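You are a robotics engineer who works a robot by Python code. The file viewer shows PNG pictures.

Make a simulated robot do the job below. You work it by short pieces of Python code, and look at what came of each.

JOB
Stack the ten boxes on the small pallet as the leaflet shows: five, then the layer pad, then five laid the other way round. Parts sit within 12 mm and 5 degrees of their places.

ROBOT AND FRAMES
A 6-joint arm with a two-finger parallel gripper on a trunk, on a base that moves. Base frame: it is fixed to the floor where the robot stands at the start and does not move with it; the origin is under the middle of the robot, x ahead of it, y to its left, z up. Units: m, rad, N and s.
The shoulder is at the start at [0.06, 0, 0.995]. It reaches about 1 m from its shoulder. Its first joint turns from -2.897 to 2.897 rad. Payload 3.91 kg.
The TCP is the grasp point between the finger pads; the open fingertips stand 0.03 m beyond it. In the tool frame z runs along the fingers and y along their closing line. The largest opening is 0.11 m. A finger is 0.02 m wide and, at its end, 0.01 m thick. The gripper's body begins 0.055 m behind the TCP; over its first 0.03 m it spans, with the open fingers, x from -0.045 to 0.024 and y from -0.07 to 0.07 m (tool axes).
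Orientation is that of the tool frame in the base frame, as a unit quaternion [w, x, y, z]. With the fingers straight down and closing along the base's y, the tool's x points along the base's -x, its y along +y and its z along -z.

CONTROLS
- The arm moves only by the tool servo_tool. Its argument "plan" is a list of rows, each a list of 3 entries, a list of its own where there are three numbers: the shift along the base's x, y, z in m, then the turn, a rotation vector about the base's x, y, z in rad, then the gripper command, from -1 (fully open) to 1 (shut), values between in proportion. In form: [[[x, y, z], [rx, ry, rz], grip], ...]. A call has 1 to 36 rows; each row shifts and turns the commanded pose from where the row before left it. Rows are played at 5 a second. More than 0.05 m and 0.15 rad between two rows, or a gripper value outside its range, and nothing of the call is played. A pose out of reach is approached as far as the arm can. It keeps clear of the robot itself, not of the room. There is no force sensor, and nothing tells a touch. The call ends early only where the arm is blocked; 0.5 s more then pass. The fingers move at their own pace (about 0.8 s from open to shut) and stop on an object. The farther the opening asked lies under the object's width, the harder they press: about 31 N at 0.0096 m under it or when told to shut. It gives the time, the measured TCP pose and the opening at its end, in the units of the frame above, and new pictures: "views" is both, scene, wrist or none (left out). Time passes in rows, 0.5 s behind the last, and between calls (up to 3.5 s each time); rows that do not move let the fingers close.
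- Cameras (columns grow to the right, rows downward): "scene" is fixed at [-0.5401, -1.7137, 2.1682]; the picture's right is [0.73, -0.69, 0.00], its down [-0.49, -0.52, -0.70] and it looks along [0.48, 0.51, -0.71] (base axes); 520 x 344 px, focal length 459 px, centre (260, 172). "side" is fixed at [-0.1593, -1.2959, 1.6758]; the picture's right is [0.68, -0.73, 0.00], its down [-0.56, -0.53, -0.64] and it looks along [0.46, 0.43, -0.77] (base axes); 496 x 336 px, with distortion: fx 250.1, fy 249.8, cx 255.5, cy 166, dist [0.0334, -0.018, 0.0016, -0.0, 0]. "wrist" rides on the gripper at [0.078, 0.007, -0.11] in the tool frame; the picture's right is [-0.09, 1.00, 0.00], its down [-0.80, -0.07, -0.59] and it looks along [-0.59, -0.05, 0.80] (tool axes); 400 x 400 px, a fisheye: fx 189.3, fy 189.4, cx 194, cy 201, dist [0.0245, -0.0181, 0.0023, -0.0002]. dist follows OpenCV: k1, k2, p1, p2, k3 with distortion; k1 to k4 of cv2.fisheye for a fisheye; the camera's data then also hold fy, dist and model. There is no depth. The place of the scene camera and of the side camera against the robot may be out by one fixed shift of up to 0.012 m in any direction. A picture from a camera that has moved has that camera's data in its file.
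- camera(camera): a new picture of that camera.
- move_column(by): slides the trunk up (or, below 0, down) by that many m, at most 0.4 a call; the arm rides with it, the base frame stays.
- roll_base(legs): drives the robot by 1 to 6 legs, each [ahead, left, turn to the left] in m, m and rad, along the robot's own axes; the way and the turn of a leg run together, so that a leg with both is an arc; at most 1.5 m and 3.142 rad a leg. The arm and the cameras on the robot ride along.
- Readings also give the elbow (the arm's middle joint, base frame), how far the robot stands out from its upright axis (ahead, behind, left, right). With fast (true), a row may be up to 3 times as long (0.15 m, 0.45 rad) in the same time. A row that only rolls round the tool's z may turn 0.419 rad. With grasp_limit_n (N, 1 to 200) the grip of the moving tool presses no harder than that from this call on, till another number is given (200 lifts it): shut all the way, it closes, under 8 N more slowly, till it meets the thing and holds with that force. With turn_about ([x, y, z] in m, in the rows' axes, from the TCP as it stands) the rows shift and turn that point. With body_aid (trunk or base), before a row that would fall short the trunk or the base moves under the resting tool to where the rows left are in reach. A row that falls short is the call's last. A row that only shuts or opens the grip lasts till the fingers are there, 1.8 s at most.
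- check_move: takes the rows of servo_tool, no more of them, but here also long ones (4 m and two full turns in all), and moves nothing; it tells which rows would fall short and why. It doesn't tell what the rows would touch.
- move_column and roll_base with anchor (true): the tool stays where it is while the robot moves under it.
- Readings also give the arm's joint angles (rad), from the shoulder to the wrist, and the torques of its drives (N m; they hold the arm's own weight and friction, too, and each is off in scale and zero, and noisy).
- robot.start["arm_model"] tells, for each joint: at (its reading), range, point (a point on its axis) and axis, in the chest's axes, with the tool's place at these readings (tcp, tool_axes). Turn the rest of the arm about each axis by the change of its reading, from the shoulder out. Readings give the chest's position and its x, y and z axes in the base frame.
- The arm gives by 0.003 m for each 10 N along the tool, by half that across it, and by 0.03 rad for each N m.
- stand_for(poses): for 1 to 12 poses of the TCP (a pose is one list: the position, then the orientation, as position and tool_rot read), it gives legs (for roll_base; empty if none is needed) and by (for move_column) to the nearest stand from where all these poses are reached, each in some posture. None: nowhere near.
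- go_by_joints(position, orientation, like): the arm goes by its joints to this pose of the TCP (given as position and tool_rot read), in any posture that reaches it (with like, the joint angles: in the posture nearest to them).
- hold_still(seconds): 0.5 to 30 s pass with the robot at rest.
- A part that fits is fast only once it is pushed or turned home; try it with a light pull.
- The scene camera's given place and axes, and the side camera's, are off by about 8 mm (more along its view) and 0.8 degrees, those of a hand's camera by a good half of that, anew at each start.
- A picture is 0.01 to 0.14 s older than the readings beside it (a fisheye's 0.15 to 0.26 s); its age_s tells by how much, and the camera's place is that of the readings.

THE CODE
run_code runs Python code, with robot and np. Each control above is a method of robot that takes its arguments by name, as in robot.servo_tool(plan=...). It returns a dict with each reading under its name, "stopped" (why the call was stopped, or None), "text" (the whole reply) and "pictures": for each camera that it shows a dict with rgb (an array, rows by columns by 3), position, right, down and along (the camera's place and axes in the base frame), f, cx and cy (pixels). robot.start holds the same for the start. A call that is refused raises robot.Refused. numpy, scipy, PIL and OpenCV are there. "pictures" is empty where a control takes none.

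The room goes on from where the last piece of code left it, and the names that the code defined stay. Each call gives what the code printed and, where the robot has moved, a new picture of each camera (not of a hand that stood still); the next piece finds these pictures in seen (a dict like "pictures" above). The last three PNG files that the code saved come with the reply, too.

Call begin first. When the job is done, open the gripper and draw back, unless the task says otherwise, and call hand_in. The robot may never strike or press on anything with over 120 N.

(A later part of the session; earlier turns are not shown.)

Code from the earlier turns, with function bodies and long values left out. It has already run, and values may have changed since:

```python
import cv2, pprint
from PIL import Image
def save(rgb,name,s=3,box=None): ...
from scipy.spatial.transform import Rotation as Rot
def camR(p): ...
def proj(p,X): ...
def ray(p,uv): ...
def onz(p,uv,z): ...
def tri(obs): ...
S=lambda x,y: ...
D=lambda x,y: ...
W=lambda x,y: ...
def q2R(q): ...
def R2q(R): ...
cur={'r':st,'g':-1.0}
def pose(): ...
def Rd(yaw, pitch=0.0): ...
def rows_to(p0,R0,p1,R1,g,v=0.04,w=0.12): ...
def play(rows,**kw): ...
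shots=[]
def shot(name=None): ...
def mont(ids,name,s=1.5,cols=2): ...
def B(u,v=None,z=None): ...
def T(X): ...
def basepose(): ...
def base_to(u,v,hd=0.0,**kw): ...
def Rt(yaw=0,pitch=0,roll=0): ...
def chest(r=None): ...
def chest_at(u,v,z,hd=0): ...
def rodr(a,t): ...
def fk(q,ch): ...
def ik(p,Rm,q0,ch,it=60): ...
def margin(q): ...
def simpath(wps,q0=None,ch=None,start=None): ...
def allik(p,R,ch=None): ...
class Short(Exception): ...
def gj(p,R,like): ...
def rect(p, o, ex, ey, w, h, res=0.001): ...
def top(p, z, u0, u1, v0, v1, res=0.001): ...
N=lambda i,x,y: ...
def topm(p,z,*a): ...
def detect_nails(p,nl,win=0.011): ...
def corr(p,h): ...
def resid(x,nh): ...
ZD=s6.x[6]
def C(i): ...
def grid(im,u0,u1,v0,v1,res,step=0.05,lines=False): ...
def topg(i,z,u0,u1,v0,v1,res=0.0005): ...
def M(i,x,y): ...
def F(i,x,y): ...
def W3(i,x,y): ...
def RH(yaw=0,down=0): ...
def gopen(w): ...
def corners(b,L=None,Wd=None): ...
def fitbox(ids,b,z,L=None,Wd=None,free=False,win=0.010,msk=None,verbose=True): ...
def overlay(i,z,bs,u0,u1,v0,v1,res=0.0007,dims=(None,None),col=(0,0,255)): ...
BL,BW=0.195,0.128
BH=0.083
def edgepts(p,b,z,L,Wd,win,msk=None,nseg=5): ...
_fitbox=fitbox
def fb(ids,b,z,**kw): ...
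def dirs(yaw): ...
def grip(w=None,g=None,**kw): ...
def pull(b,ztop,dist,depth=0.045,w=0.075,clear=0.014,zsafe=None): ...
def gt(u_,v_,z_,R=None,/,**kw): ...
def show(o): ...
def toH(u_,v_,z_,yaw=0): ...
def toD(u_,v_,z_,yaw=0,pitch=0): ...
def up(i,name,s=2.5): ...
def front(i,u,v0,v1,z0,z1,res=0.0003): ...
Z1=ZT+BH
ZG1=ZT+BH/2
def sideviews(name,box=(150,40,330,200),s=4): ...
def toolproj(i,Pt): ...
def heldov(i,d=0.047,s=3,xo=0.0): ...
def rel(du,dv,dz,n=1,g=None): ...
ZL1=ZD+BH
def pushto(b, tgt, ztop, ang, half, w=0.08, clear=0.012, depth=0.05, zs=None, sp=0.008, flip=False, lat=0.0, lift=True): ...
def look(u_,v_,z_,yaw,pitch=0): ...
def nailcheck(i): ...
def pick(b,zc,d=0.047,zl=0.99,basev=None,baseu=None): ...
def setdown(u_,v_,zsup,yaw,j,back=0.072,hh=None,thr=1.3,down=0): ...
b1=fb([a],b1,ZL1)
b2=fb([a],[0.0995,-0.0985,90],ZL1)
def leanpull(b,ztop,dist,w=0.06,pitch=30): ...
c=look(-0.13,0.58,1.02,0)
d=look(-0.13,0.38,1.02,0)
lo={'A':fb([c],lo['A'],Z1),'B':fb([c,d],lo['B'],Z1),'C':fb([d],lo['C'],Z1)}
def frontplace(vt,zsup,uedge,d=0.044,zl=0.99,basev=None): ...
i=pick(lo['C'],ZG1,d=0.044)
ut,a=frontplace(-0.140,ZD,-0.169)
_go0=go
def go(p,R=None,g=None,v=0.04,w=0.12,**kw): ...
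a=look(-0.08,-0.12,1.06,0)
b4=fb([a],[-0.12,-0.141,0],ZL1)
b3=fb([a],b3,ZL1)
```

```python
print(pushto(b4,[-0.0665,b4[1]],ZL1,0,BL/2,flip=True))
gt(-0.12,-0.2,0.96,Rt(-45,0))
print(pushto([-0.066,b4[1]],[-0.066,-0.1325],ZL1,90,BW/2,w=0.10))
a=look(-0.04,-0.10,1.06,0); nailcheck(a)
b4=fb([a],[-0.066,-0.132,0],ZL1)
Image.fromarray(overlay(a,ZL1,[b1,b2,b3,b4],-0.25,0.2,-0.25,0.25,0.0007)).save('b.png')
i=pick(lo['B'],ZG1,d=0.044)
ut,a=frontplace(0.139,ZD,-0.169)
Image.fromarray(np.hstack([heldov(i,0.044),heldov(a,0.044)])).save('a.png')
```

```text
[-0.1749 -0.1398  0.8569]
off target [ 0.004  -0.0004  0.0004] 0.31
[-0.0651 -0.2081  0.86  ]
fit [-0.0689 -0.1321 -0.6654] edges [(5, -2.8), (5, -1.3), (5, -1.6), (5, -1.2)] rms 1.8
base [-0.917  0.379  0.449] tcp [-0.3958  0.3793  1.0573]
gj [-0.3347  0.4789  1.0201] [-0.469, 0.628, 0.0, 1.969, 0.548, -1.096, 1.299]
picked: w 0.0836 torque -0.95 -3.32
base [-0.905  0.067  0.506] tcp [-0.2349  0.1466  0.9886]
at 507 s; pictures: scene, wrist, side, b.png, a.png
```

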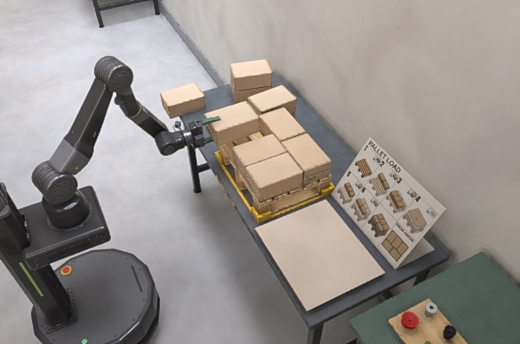

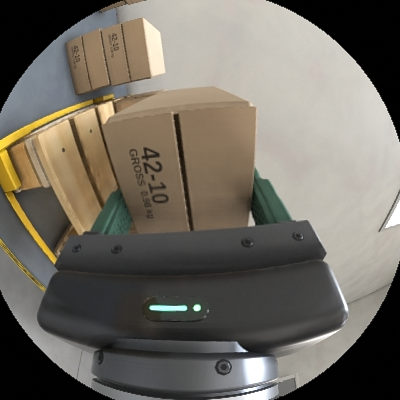

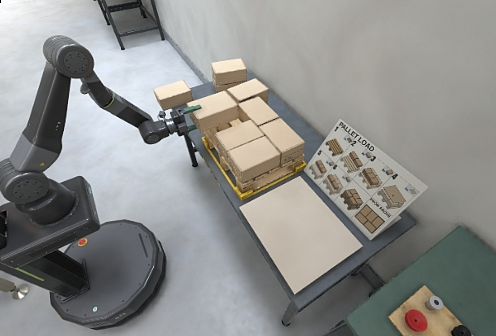

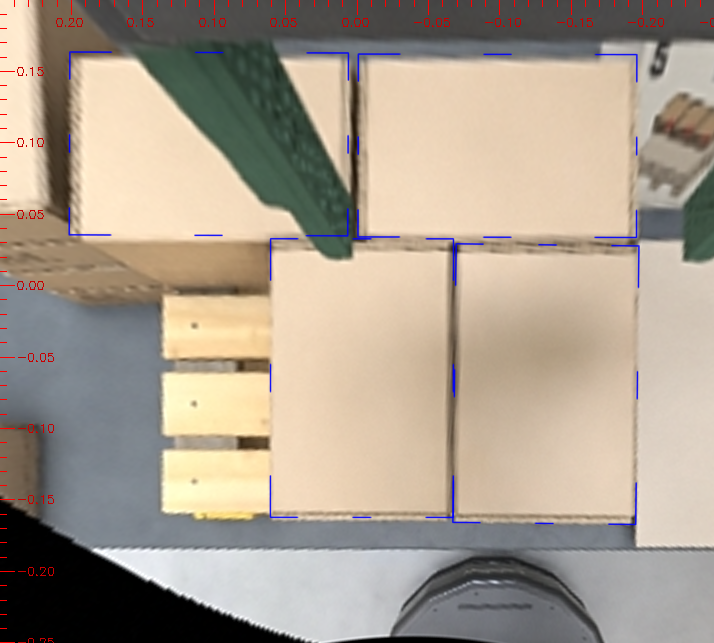

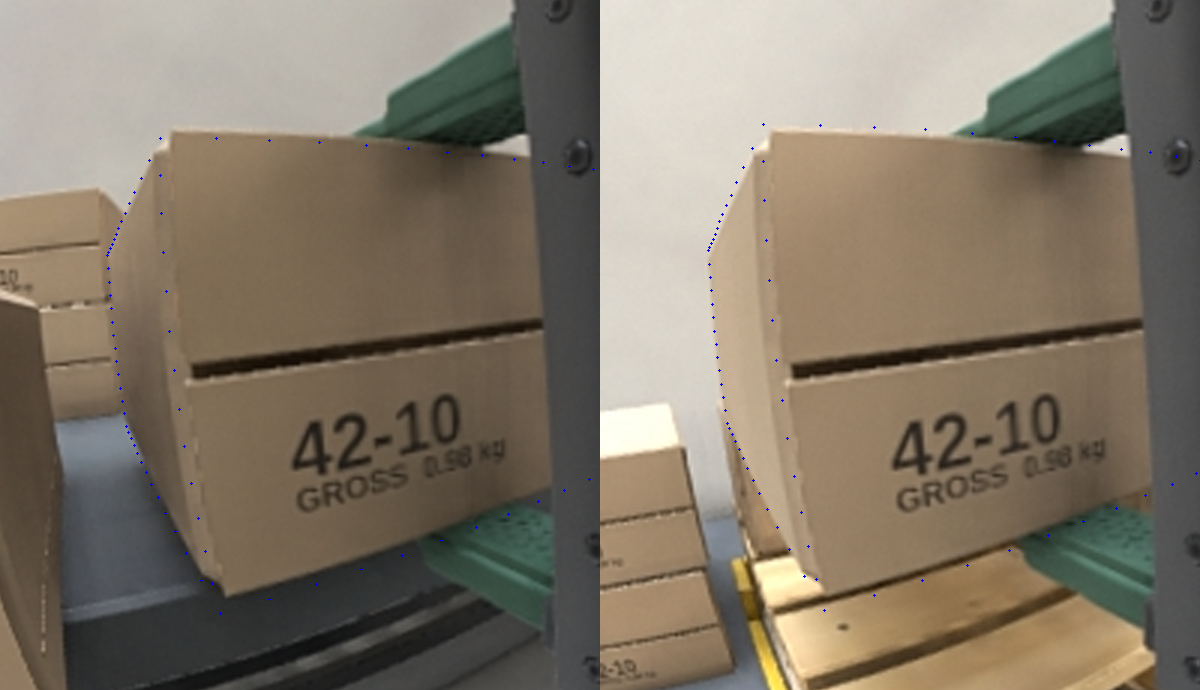

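```python
gt(ut,0.139,0.93,RH(0),v=0.02)
p=setdown(ut,0.139,ZD,0,5)
gt(-0.30,0.139,1.02,RH(0))
toD(-0.32,0.12,1.06,0)
base_to(-0.66,0.12)
a=look(-0.08,0.13,1.06,0)
b5=fb([a],[-0.122,0.139,0],ZL1)
assert abs(b5[1]-0.139)<0.005 and abs(b5[2])<2 and abs(b5[0]+0.122)<0.006
print(pushto(b5,[-0.0665,b5[1]],ZL1,0,BL/2,flip=True))
gt(-0.12,0.2,0.96,Rt(45,0))
print(pushto([-0.066,b5[1]],[-0.066,0.131],ZL1,-90,BW/2,w=0.10))
gt(-0.066,0.2,1.0,Rt(45,0))
a=look(-0.04,0.11,1.06,0); b5=fb([a],[-0.066,0.131,0],ZL1)
base_to(-0.58,0.0)
c=look(0.02,0.0,1.15,0)
Image.fromarray(overlay(c,ZL1,[b1,b2,b3,b4,b5],-0.25,0.22,-0.25,0.25,0.0005)).save('b.png')
```

```text
set [(np.float64(0.8439), -0.07), (np.float64(0.8414), -0.02), (np.float64(0.8388), -0.12), (np.float64(0.838), 0.27), (np.float64(0.8377), 1.28), (np.float64(0.837), 2.71)] [-0.2052  0.1393  0.837 ]
gj [-0.3191  0.1197  1.0599] [-0.22, 0.532, 0.0, 1.251, 0.003, 1.356, 0.229]
base [-0.657  0.118  0.907] tcp [-0.0761  0.1797  1.0599]
fit [-0.123   0.1406 -0.5339] edges [(5, -0.5), (5, -1.0), (5, -0.5), (5, -1.0)] rms 0.81
[-0.1731  0.1404  0.859 ]
[-0.0667  0.2047  0.8599]
fit [-0.0646  0.1305 -0.0632] edges [(5, -0.2), (5, -1.0), (5, -0.3), (5, -0.8)] rms 0.74
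base [-0.579  0.    -0.181] tcp [ 0.0373 -0.0179  1.0581]
at 554 s; pictures: scene, wrist, side, b.png
```

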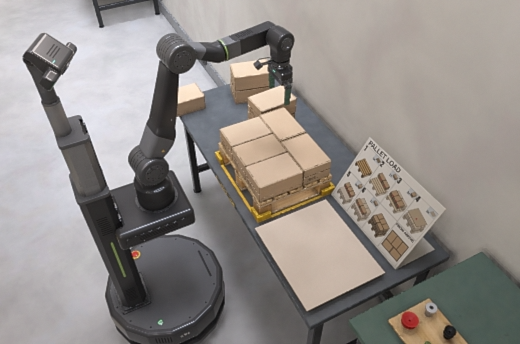

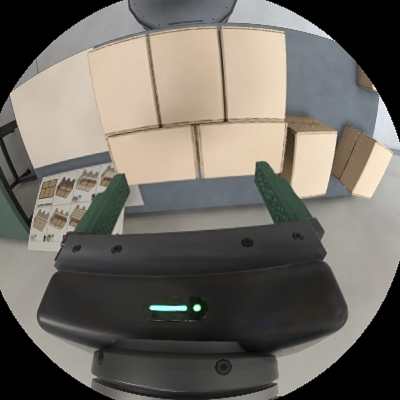

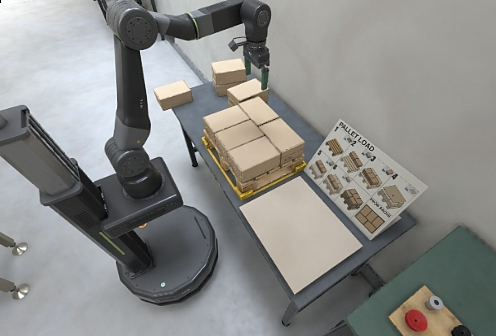

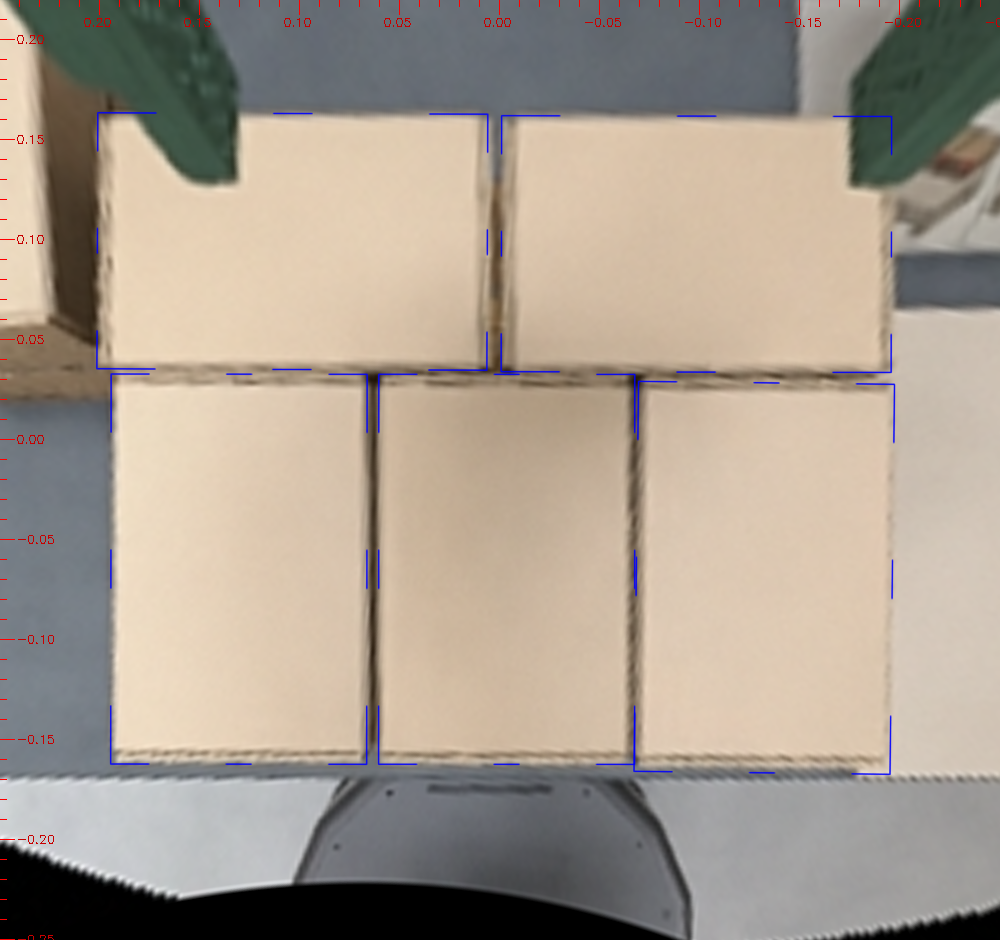

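```python
gt(-0.05,0.0,1.08,Rt(0,0))
base_to(-0.62,-0.45)
a=look(0.02,-0.45,1.06,0); c=look(-0.02,-0.33,1.02,0); d=look(-0.02,-0.58,1.02,0)
ZP=0.728
for z in (0.724,0.728,0.732):
    print(z)
    for i in (a,c,d): _fitbox([i],[-0.05,-0.45,0],z,L=0.325,Wd=0.398,free=True)
pd=_fitbox([a,c,d],[-0.05,-0.45,0],ZP,L=0.325,Wd=0.398,free=True)
Image.fromarray(overlay(a,ZP,[pd],-0.27,0.17,-0.70,-0.2,0.0006,dims=(0.325,0.398))).save('a.png')
gt(-0.10,-0.45,1.05,Rt(0,0))
base_to(-0.92,-0.55)
toH(-0.33,-0.45,1.0)
gt(-0.30,-0.45,0.80,RH(0)); gt(-0.28,-0.45,0.715,RH(0)); e1=shot()
up(e1,'b.png')
```

```text
base [-0.619 -0.447  0.048] tcp [-0.0919 -0.4435  1.0801]
0.724
fit [-0.0493 -0.4493 -0.0441  0.3299  0.3975] edges [(5, 0.0), (5, 0.0), (5, -0.0), (5, 0.0)] rms 0.21
fit [-0.0496 -0.4514 -0.1075  0.3308  0.3981] edges [(5, 0.1), (3, 0.0), (5, 0.0), (5, 0.0)] rms 0.44
fit [-0.0479 -0.4496 -0.0361  0.3302  0.3972] edges [(5, -0.0), (3, 0.0), (5, 0.1), (4, 0.1)] rms 0.25
0.728
fit [-0.0494 -0.4492 -0.0305  0.327   0.394 ] edges [(5, -0.0), (5, 0.0), (5, -0.0), (5, -0.0)] rms 0.22
fit [-0.0501 -0.45   -0.092   0.3276  0.3941] edges [(5, -0.0), (3, -0.1), (5, -0.0), (5, 0.1)] rms 0.41
fit [-0.0484 -0.4507 -0.0431  0.3269  0.3934] edges [(5, -0.1), (3, -0.0), (5, -0.1), (4, 0.1)] rms 0.25
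0.732
fit [-0.0494 -0.4491 -0.0562  0.324   0.3904] edges [(5, -0.0), (5, 0.0), (5, 0.0), (5, 0.1)] rms 0.22
fit [-0.0506 -0.4487 -0.0938  0.3243  0.3902] edges [(5, -0.0), (3, -0.0), (5, -0.0), (5, -0.0)] rms 0.41
fit [-0.049  -0.4519 -0.0456  0.3236  0.3894] edges [(5, -0.0), (3, -0.0), (5, -0.1), (4, 0.1)] rms 0.24
fit [-0.0494 -0.45   -0.0302  0.3272  0.3938] edges [(15, 0.3), (11, 0.0), (15, 0.0), (14, -0.1)] rms 0.74
off target [0.0029 0.0015 0.0029] 0.34
base [-0.924 -0.554  0.162] tcp [-0.4029 -0.5537  1.0531]
gj [-0.3289 -0.4506  0.9998] [-0.463, 0.696, 0.0, 1.946, 0.524, -1.129, 1.326]
at 578 s; pictures: scene, wrist, side, a.png, b.png
```

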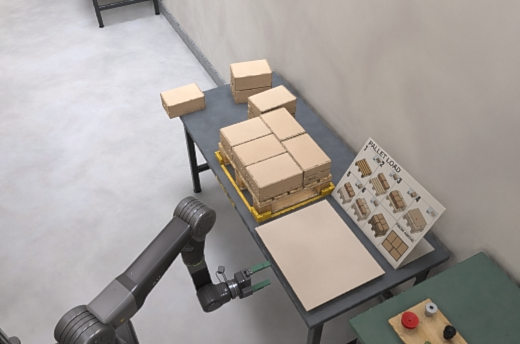

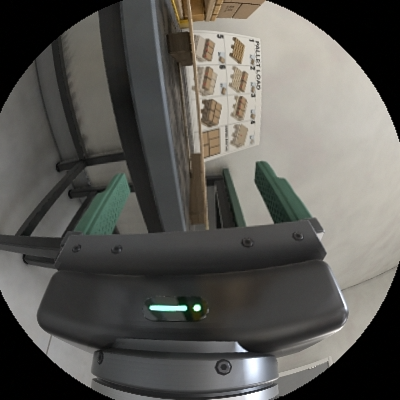

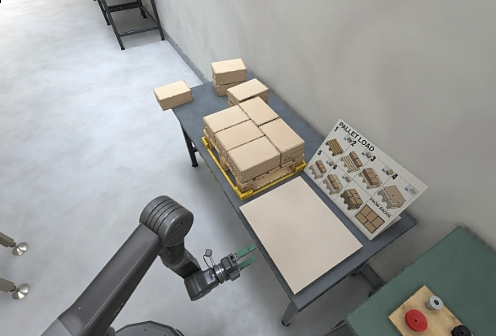

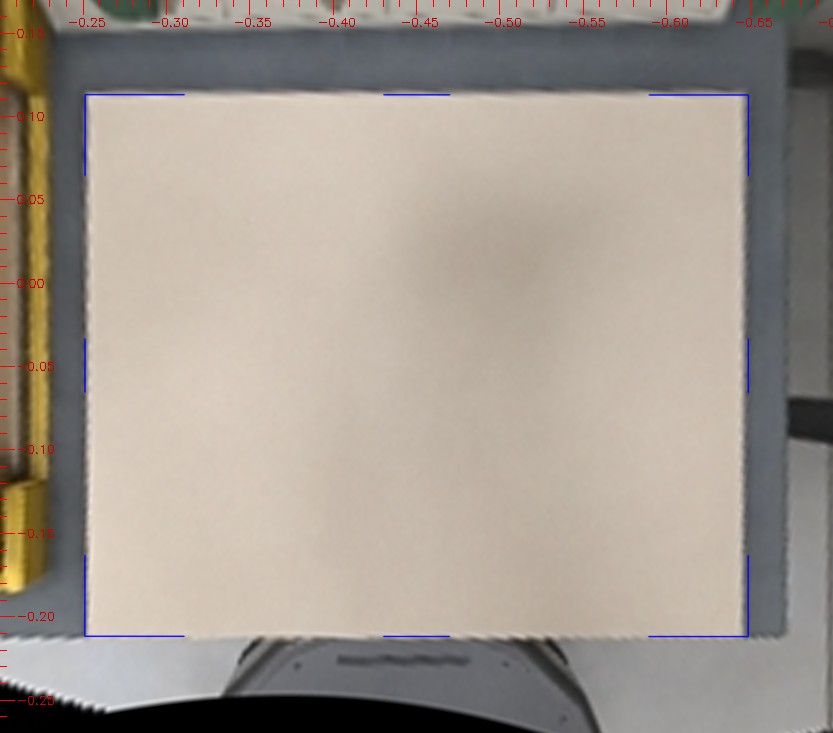

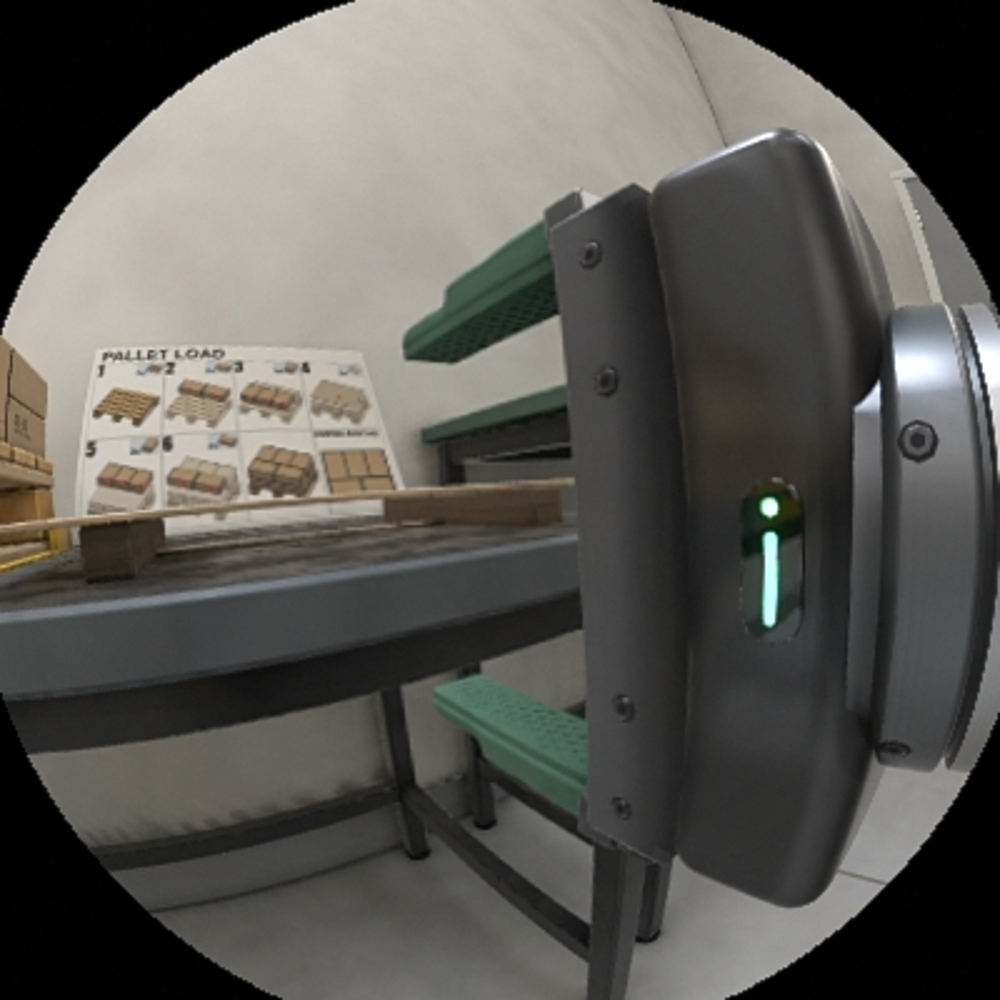

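```python
Image.fromarray(np.vstack([front(e1,-0.213,-0.52,-0.28,0.68,0.75,0.0002),front(e1,-0.225,-0.52,-0.28,0.68,0.75,0.0002)])).save('a.png')
# finger profile in the tool's plane x=+0.01
Rc=Rot.from_matrix(camR(shots[e1])); 
def toolplane(i,x,res=0.0001):
    p=shots[i]; zz,yy=np.meshgrid(np.arange(0.04,-0.06,-res),np.arange(-0.04,-0.09,-res))
    P=np.c_[np.full(zz.size,x),yy.ravel(),zz.ravel()]
    uv=toolproj(i,P).reshape(*zz.shape,2).astype(np.float32)
    return grid(cv2.remap(np.asarray(p['rgb']).astype(np.uint8),uv[...,0],uv[...,1],cv2.INTER_CUBIC),-0.09,-0.04,-0.06,0.04,res,step=0.01)
Image.fromarray(toolplane(e1,0.01)).save('b.png')
```

```text
at 578 s; pictures: a.png, b.png
```

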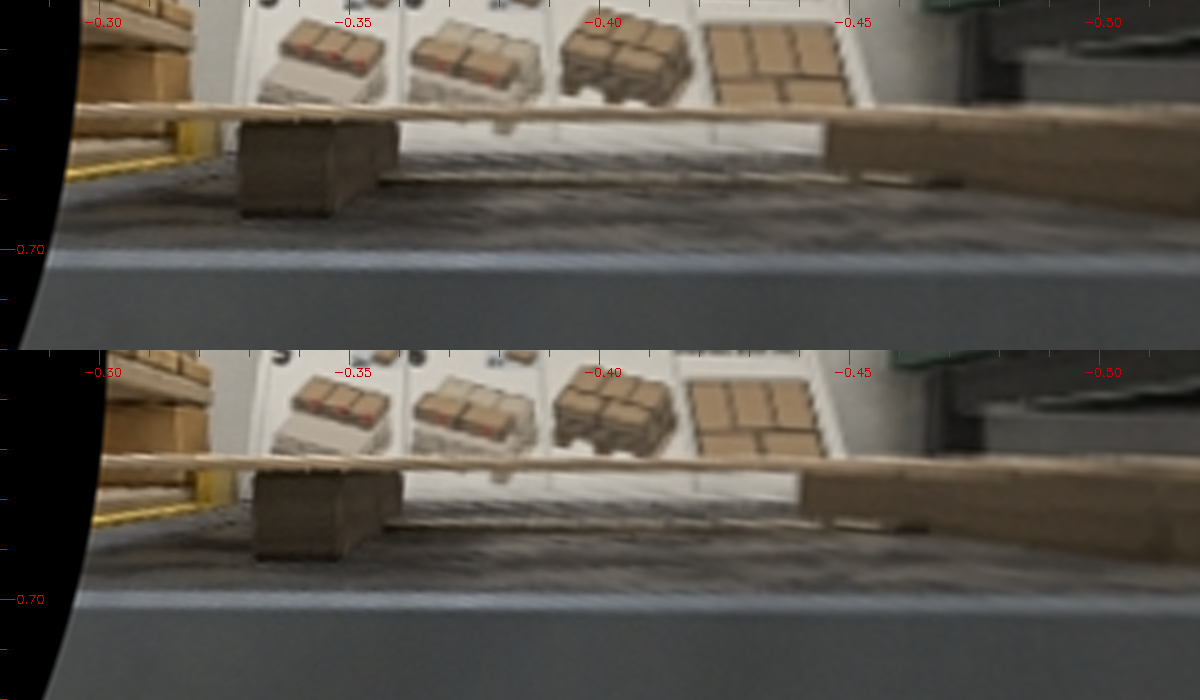

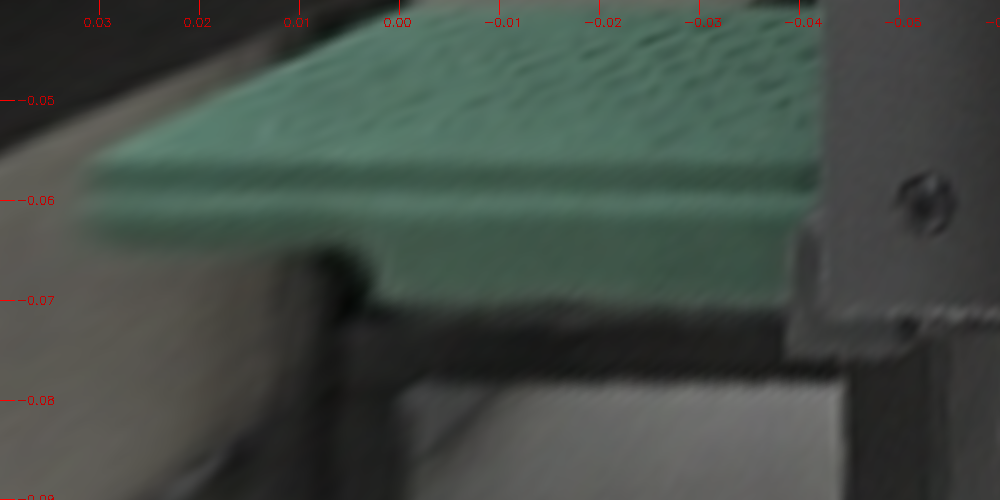

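```python
PL,PW=0.328,0.394
pf=-0.0494-PL/2; dP=0.035; pv=-0.450
gt(-0.275,pv,0.729,RH(0),g=gopen(0.014)); print(grip(0.014)); gt(-0.262,pv,0.729,RH(0),v=0.01); print(T(pose()[0]))
a=shot()
gt(pf+dP-0.03,pv,0.7285,RH(0),v=0.008); print(T(pose()[0]),cur['r']['joint torques']); c=shot()
Image.fromarray(np.hstack([cv2.resize(np.ascontiguousarray(np.rot90(shots[i]['rgb'],1)[150:260,100:260]),None,fx=4,fy=4,interpolation=cv2.INTER_CUBIC) for i in (a,c)])).save('a.png')
```

```text
0.0141
[-0.2624 -0.4488  0.7288]
[-0.2092 -0.4506  0.7302] [-0.35, -23.75, 0.48, -0.28, -0.21, -1.08, -0.1]
at 583 s; pictures: scene, wrist, side, a.png
```

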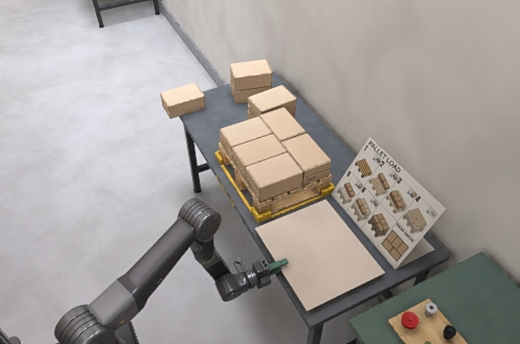

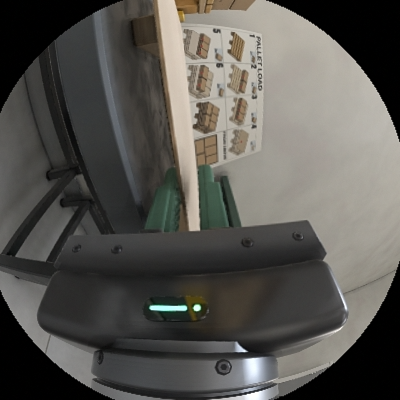

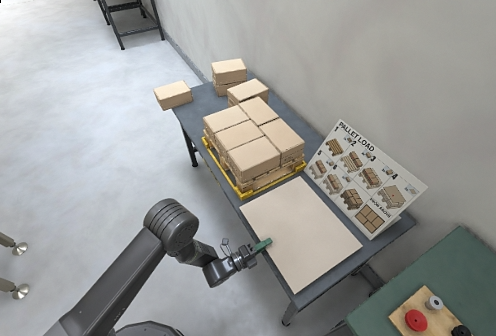

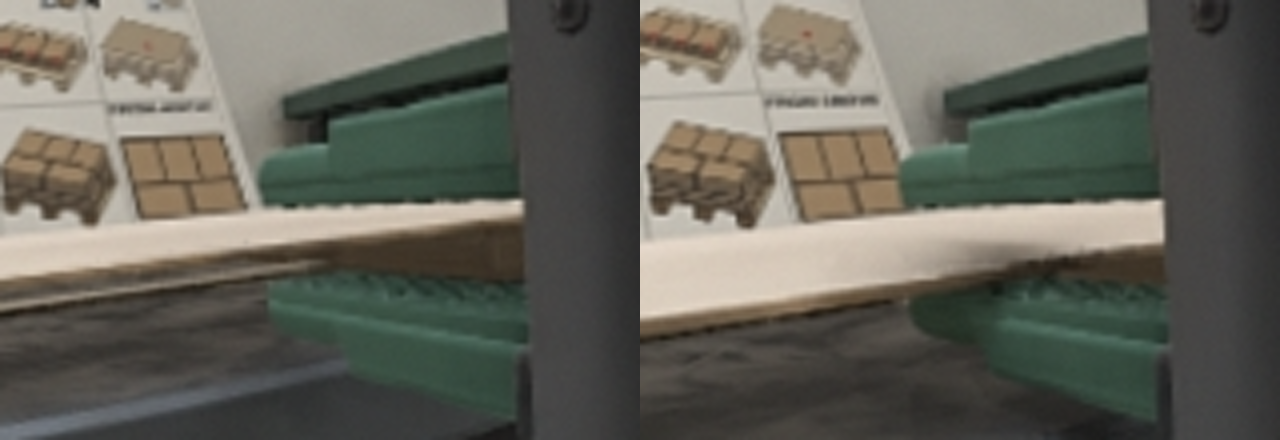

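```python
rel(0,0,-0.002); print(T(pose()[0]))
print(grip(g=1.0),cur['r']['joint torques']); ptc=T(pose()[0]); print(ptc)
rel(0,0,0.03,n=5); a=shot(); print(cur['r']['joint torques'],cur['r']['width'])
up(a,'a.png',2); sideviews('b.png',(230,170,410,320),3)
```

```text
[-0.2088 -0.4506  0.7294]
0.0023 [-0.12, -24.23, 0.32, -0.64, -0.2, -1.1, -0.16]
[-0.2087 -0.4506  0.7291]
[-0.11, -23.72, 0.54, -0.99, -0.26, -1.17, -0.12] 0.0023
at 586 s; pictures: scene, wrist, side, a.png, b.png
```

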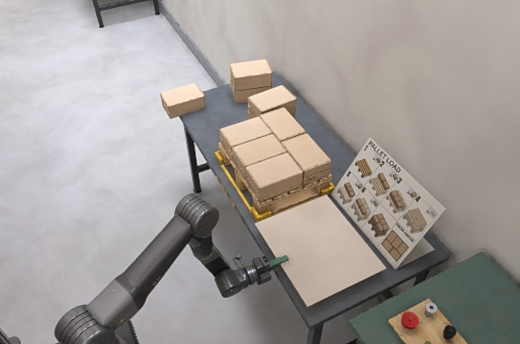

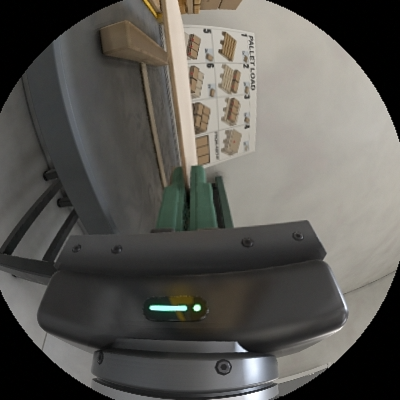

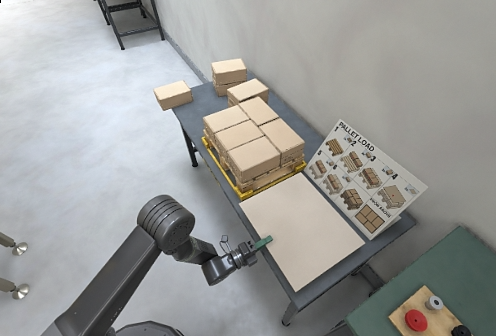

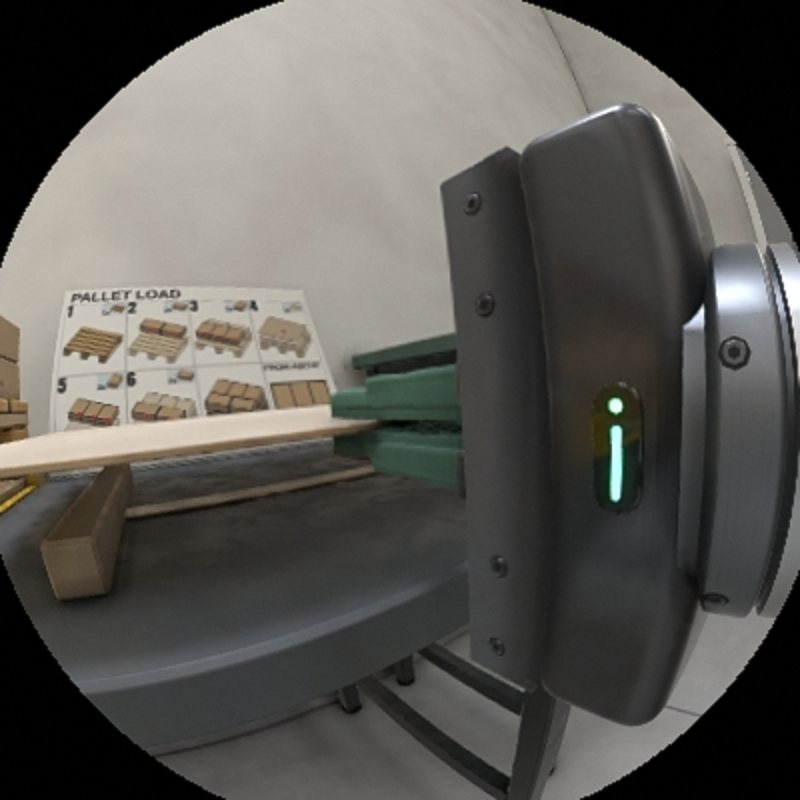

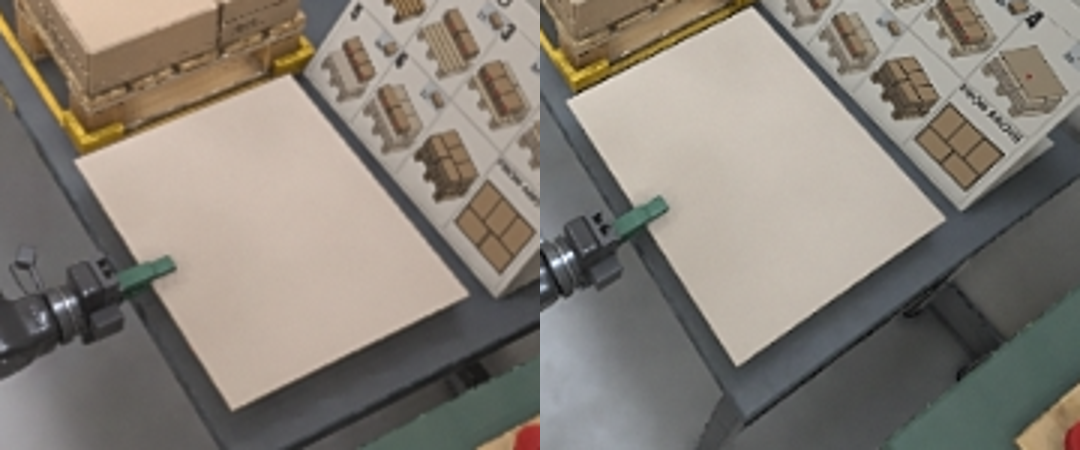

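```python
gt(-0.2087,pv,0.94,RH(0),v=0.02)
base_to(-0.91,-0.10)
gt(-0.200,0.0,0.94,RH(0),v=0.015); gt(-0.200,0.0,0.90,RH(0),v=0.01); gt(-0.200,0.0,0.888,RH(0),v=0.005); t0=cur['r']['joint torques'][5]
for k in range(5):
    r=rel(0,0,-0.0015); print(T(r['position']),round(r['joint torques'][5]-t0,2))
    if r['joint torques'][5]-t0>0.25: break
a=shot(); up(a,'a.png',2)
```

```text
base [-0.909 -0.107  0.277] tcp [-0.1966 -0.0056  0.9399]
[-0.199  -0.0006  0.8859] -0.01
[-0.1992 -0.0007  0.8837] -0.05
[-0.1984 -0.0007  0.8828] 0.11
[-0.1987 -0.0002  0.8826] 0.46
at 597 s; pictures: scene, wrist, side, a.png
```

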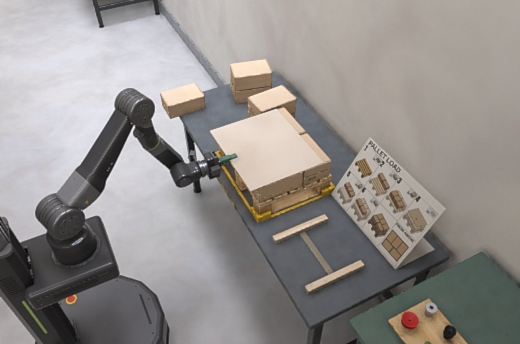

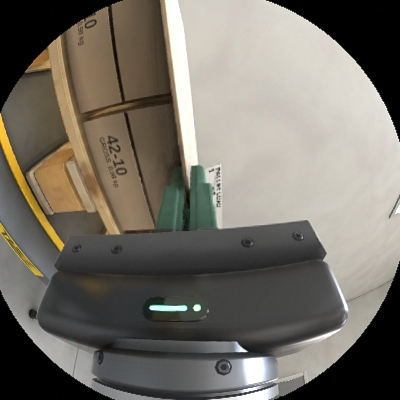

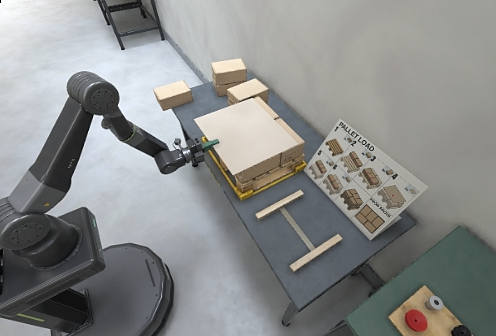

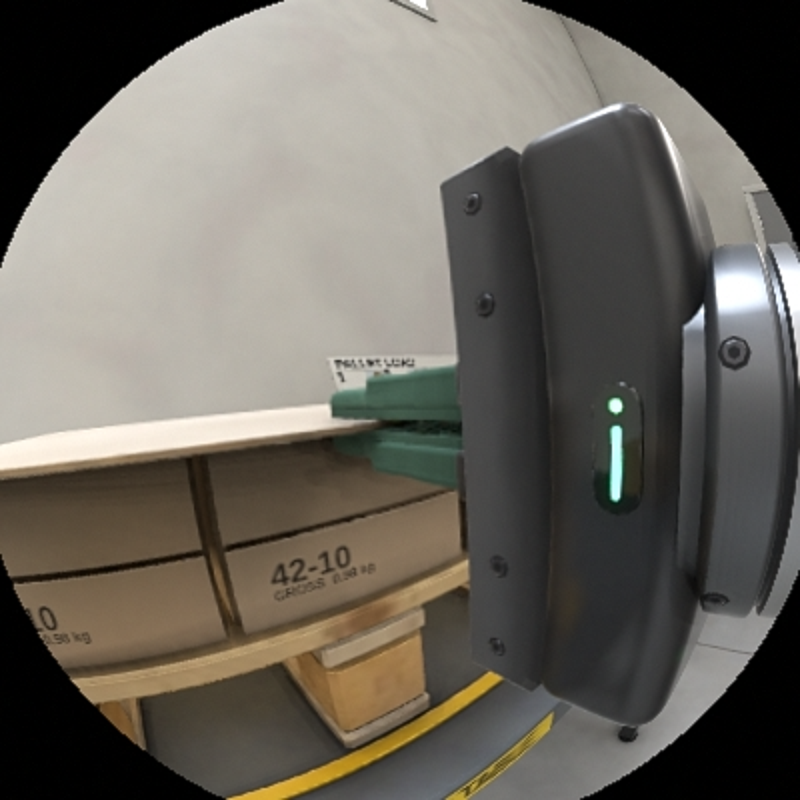

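```python
rel(0,0,0.001); grip(0.03); gt(-0.27,0,0.8826,RH(0),v=0.012); gt(-0.31,0,1.02,RH(0),g=-1)
toD(-0.32,-0.02,1.08,0)
base_to(-0.64,0.0)
ZPAD=0.884; ZL2=ZPAD+0.084
def fitpad(ids,b,**kw): return _fitbox(ids,b,ZPAD,L=PL,Wd=PW,**kw)
a=look(-0.03,0.0,1.16,0)
pd=fitpad([a],[-0.04,0,0])
im1=overlay(a,ZPAD,[pd],-0.25,0.22,-0.25,0.25,0.0008,dims=(PL,PW))
print(pushto([-0.041,0.0],[-0.005,0.0],ZPAD,0,PL/2,w=0.09,depth=0.014,flip=True,sp=0.005))
a=look(0.0,0.0,1.16,0)
pd=fitpad([a],[-0.005,0,0],free=True)
Image.fromarray(np.hstack([im1,overlay(a,ZPAD,[pd],-0.25,0.22,-0.25,0.25,0.0008,dims=(PL,PW))])).save('a.png')
```

```text
gj [-0.3192 -0.0219  1.0805] [-0.279, 0.548, 0.0, 1.169, -0.003, 1.424, 0.279]
base [-0.642 -0.003  0.334] tcp [-0.051  0.087  1.08 ]
fit [-0.0396  0.0011  0.2897] edges [(4, 0.4), (3, -0.5), (4, 0.4), (5, -0.2)] rms 0.44
[-0.1801  0.0008  0.9013]
fit [-0.0037  0.0013 -0.2625  0.3281  0.3944] edges [(4, 0.1), (3, -0.0), (4, -0.1), (5, -0.0)] rms 0.2
at 623 s; pictures: scene, wrist, side, a.png
```

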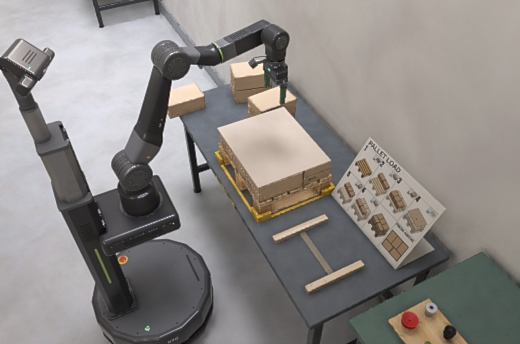

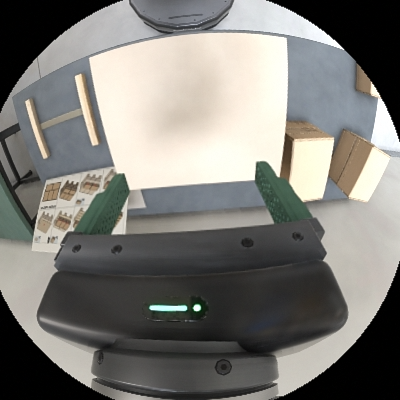

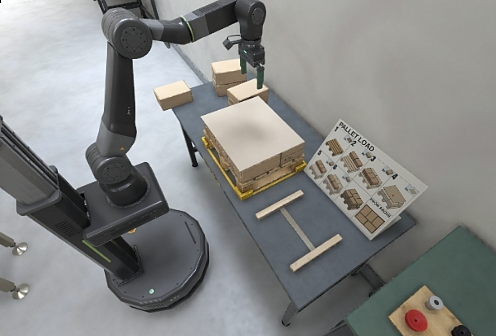

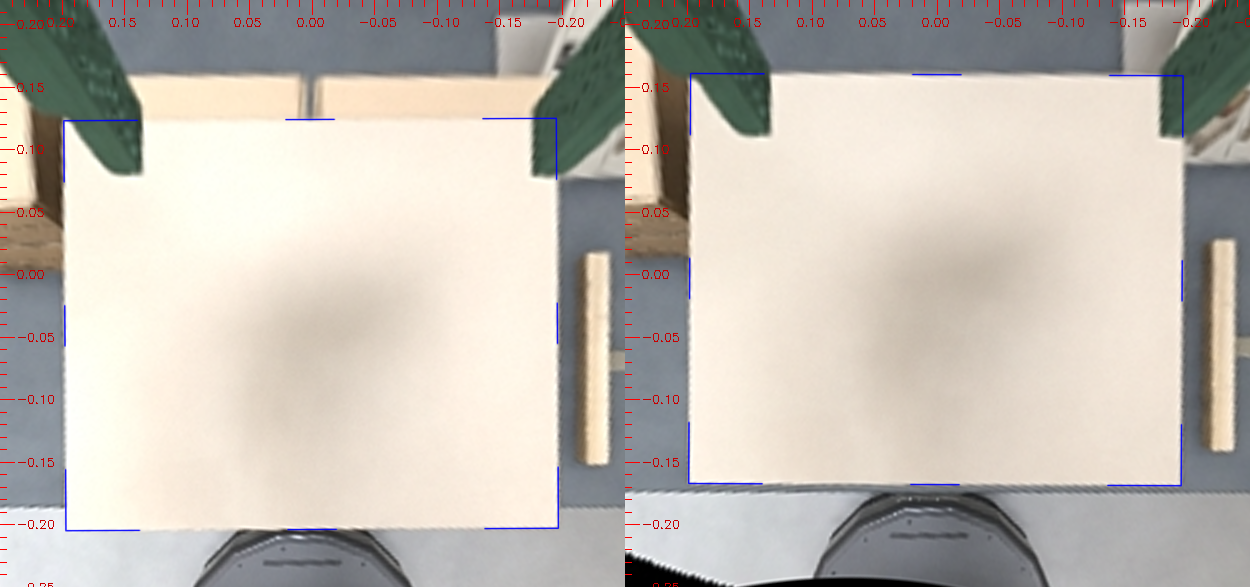

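```python
i=pick(lo['A'],ZG1,d=0.044,zl=1.0)
ut,a=frontplace(0.0,ZPAD,-0.168,zl=1.02)
Image.fromarray(np.hstack([heldov(i,0.044),heldov(a,0.044)])).save('a.png')
p=setdown(ut,0.0,ZPAD,0,5)
gt(-0.31,0.0,1.08,RH(0))
toD(-0.33,-0.02,1.12,0)
base_to(-0.68,0.0)
a=look(-0.03,0.0,1.18,0)
b6=fb([a],[-0.121,0,0],ZL2); pd=fitpad([a],[-0.004,0,0])
im1=overlay(a,ZPAD,[pd],-0.25,0.22,-0.25,0.25,0.0008,dims=(PL,PW))
print(pushto(b6,[b6[0]+0.010,b6[1]],ZL2,0,BL/2,flip=True,depth=0.06))
a=look(-0.03,0.0,1.18,0)
b6=fb([a],[b6[0]+0.01,b6[1],0],ZL2); pd=fitpad([a],[-0.002,0,0])
Image.fromarray(np.hstack([im1,overlay(a,ZPAD,[pd],-0.25,0.22,-0.25,0.25,0.0008,dims=(PL,PW))])).save('b.png')
```

```text
base [-0.914  0.547  0.162] tcp [-0.3983  0.5371  1.1608]
gj [-0.3353  0.641   1.0185] [-0.471, 0.627, 0.0, 1.972, 0.543, -1.091, 1.297]
picked: w 0.0838 torque -1.0 -3.31
base [-0.901 -0.079  0.334] tcp [-0.2344  0.0122  1.0178]
set [(np.float64(0.9301), -0.01), (np.float64(0.9277), -0.03), (np.float64(0.9262), 0.08), (np.float64(0.9257), 1.13), (np.float64(0.9254), 2.19)] [-0.2029  0.001   0.9254]
gj [-0.3298 -0.0198  1.1199] [-0.229, 0.478, 0.0, 1.157, -0.002, 1.508, 0.234]
base [-0.68   0.002  0.735] tcp [-0.1094  0.0598  1.12  ]
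fit [-0.1208  0.004   0.2094] edges [(5, -0.8), (5, -1.3), (4, -5.1), (5, -1.2)] rms 2.44
fit [-0.0055  0.0011 -0.2688] edges [(3, -0.5), (4, -0.4), (4, -0.2), (4, -0.4)] rms 0.46
[-0.2185  0.0049  0.938 ]
fit [-0.1113  0.0046 -0.4372] edges [(5, -2.9), (5, -1.2), (5, -3.1), (5, -1.2)] rms 2.15
fit [-0.0051  0.002  -0.3724] edges [(3, -0.3), (4, -0.1), (4, -0.1), (4, -0.0)] rms 0.27
at 683 s; pictures: scene, wrist, side, a.png, b.png
```

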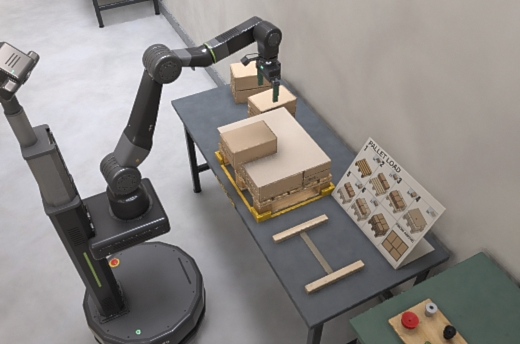

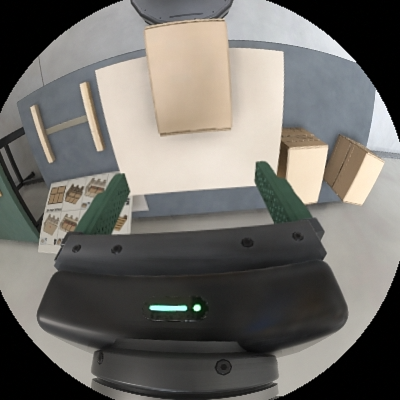

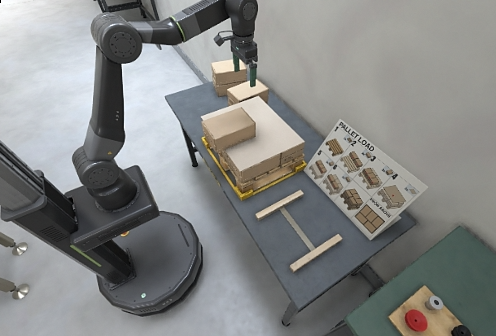

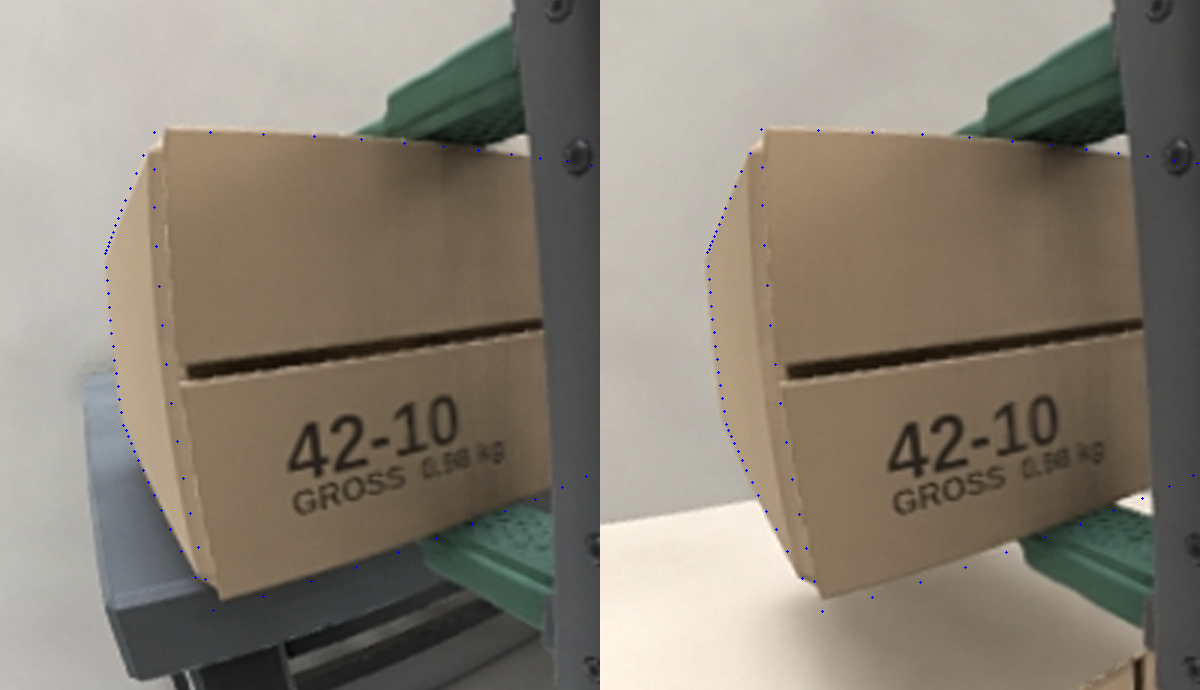

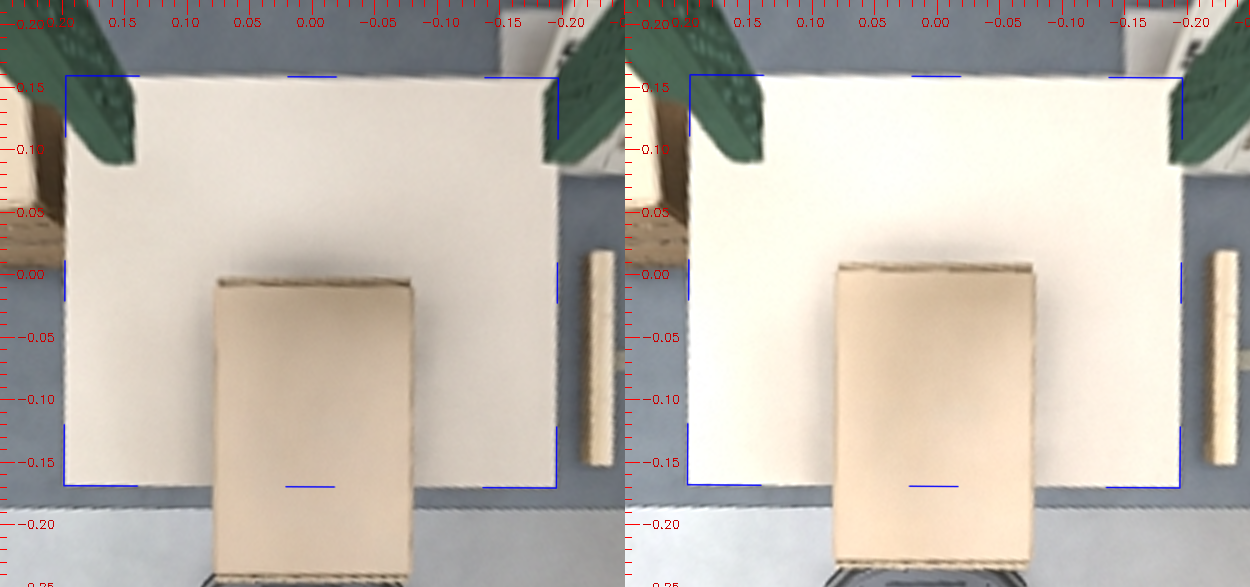

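```python
b6=[b6[0],0.002,0]
for tu in (-0.08,-0.02,0.03):
    pushto(b6,[tu,0.001],ZL2,0,BL/2,flip=True,depth=0.06); b6=[tu,0.001,0]
    a=look(0.0,0.0,1.16,0); pd=fitpad([a],[-0.004,0,0]); fb([a],b6,ZL2)
    if abs(pd[0]+0.005)>0.004 or abs(pd[2])>1: print('pad moved'); break
Image.fromarray(np.hstack([overlay(a,ZPAD,[pd],-0.25,0.22,-0.25,0.25,0.0008,dims=(PL,PW)),overlay(a,ZL2,[b6],-0.25,0.22,-0.25,0.25,0.0008)])).save('b.png')
```

```text
off target [-0.005   0.0001 -0.0002] 0.25
off target [-0.0045  0.001   0.0008] 0.34
fit [-0.0015  0.0006 -0.1545] edges [(4, -0.6), (3, -0.9), (4, -0.5), (4, -0.4)] rms 0.73
fit [-0.0793  0.0017  0.0763] edges [(4, -2.1), (5, -1.4), (5, -1.1), (5, -1.3)] rms 1.84
fit [-0.0007  0.001  -0.1175] edges [(4, -0.5), (3, -1.3), (4, -0.5), (5, -0.4)] rms 0.69
fit [-0.018   0.0046 -0.0958] edges [(5, -3.3), (5, -1.3), (5, -3.5), (5, -1.2)] rms 2.5
pad moved
at 710 s; pictures: scene, wrist, side, b.png
```

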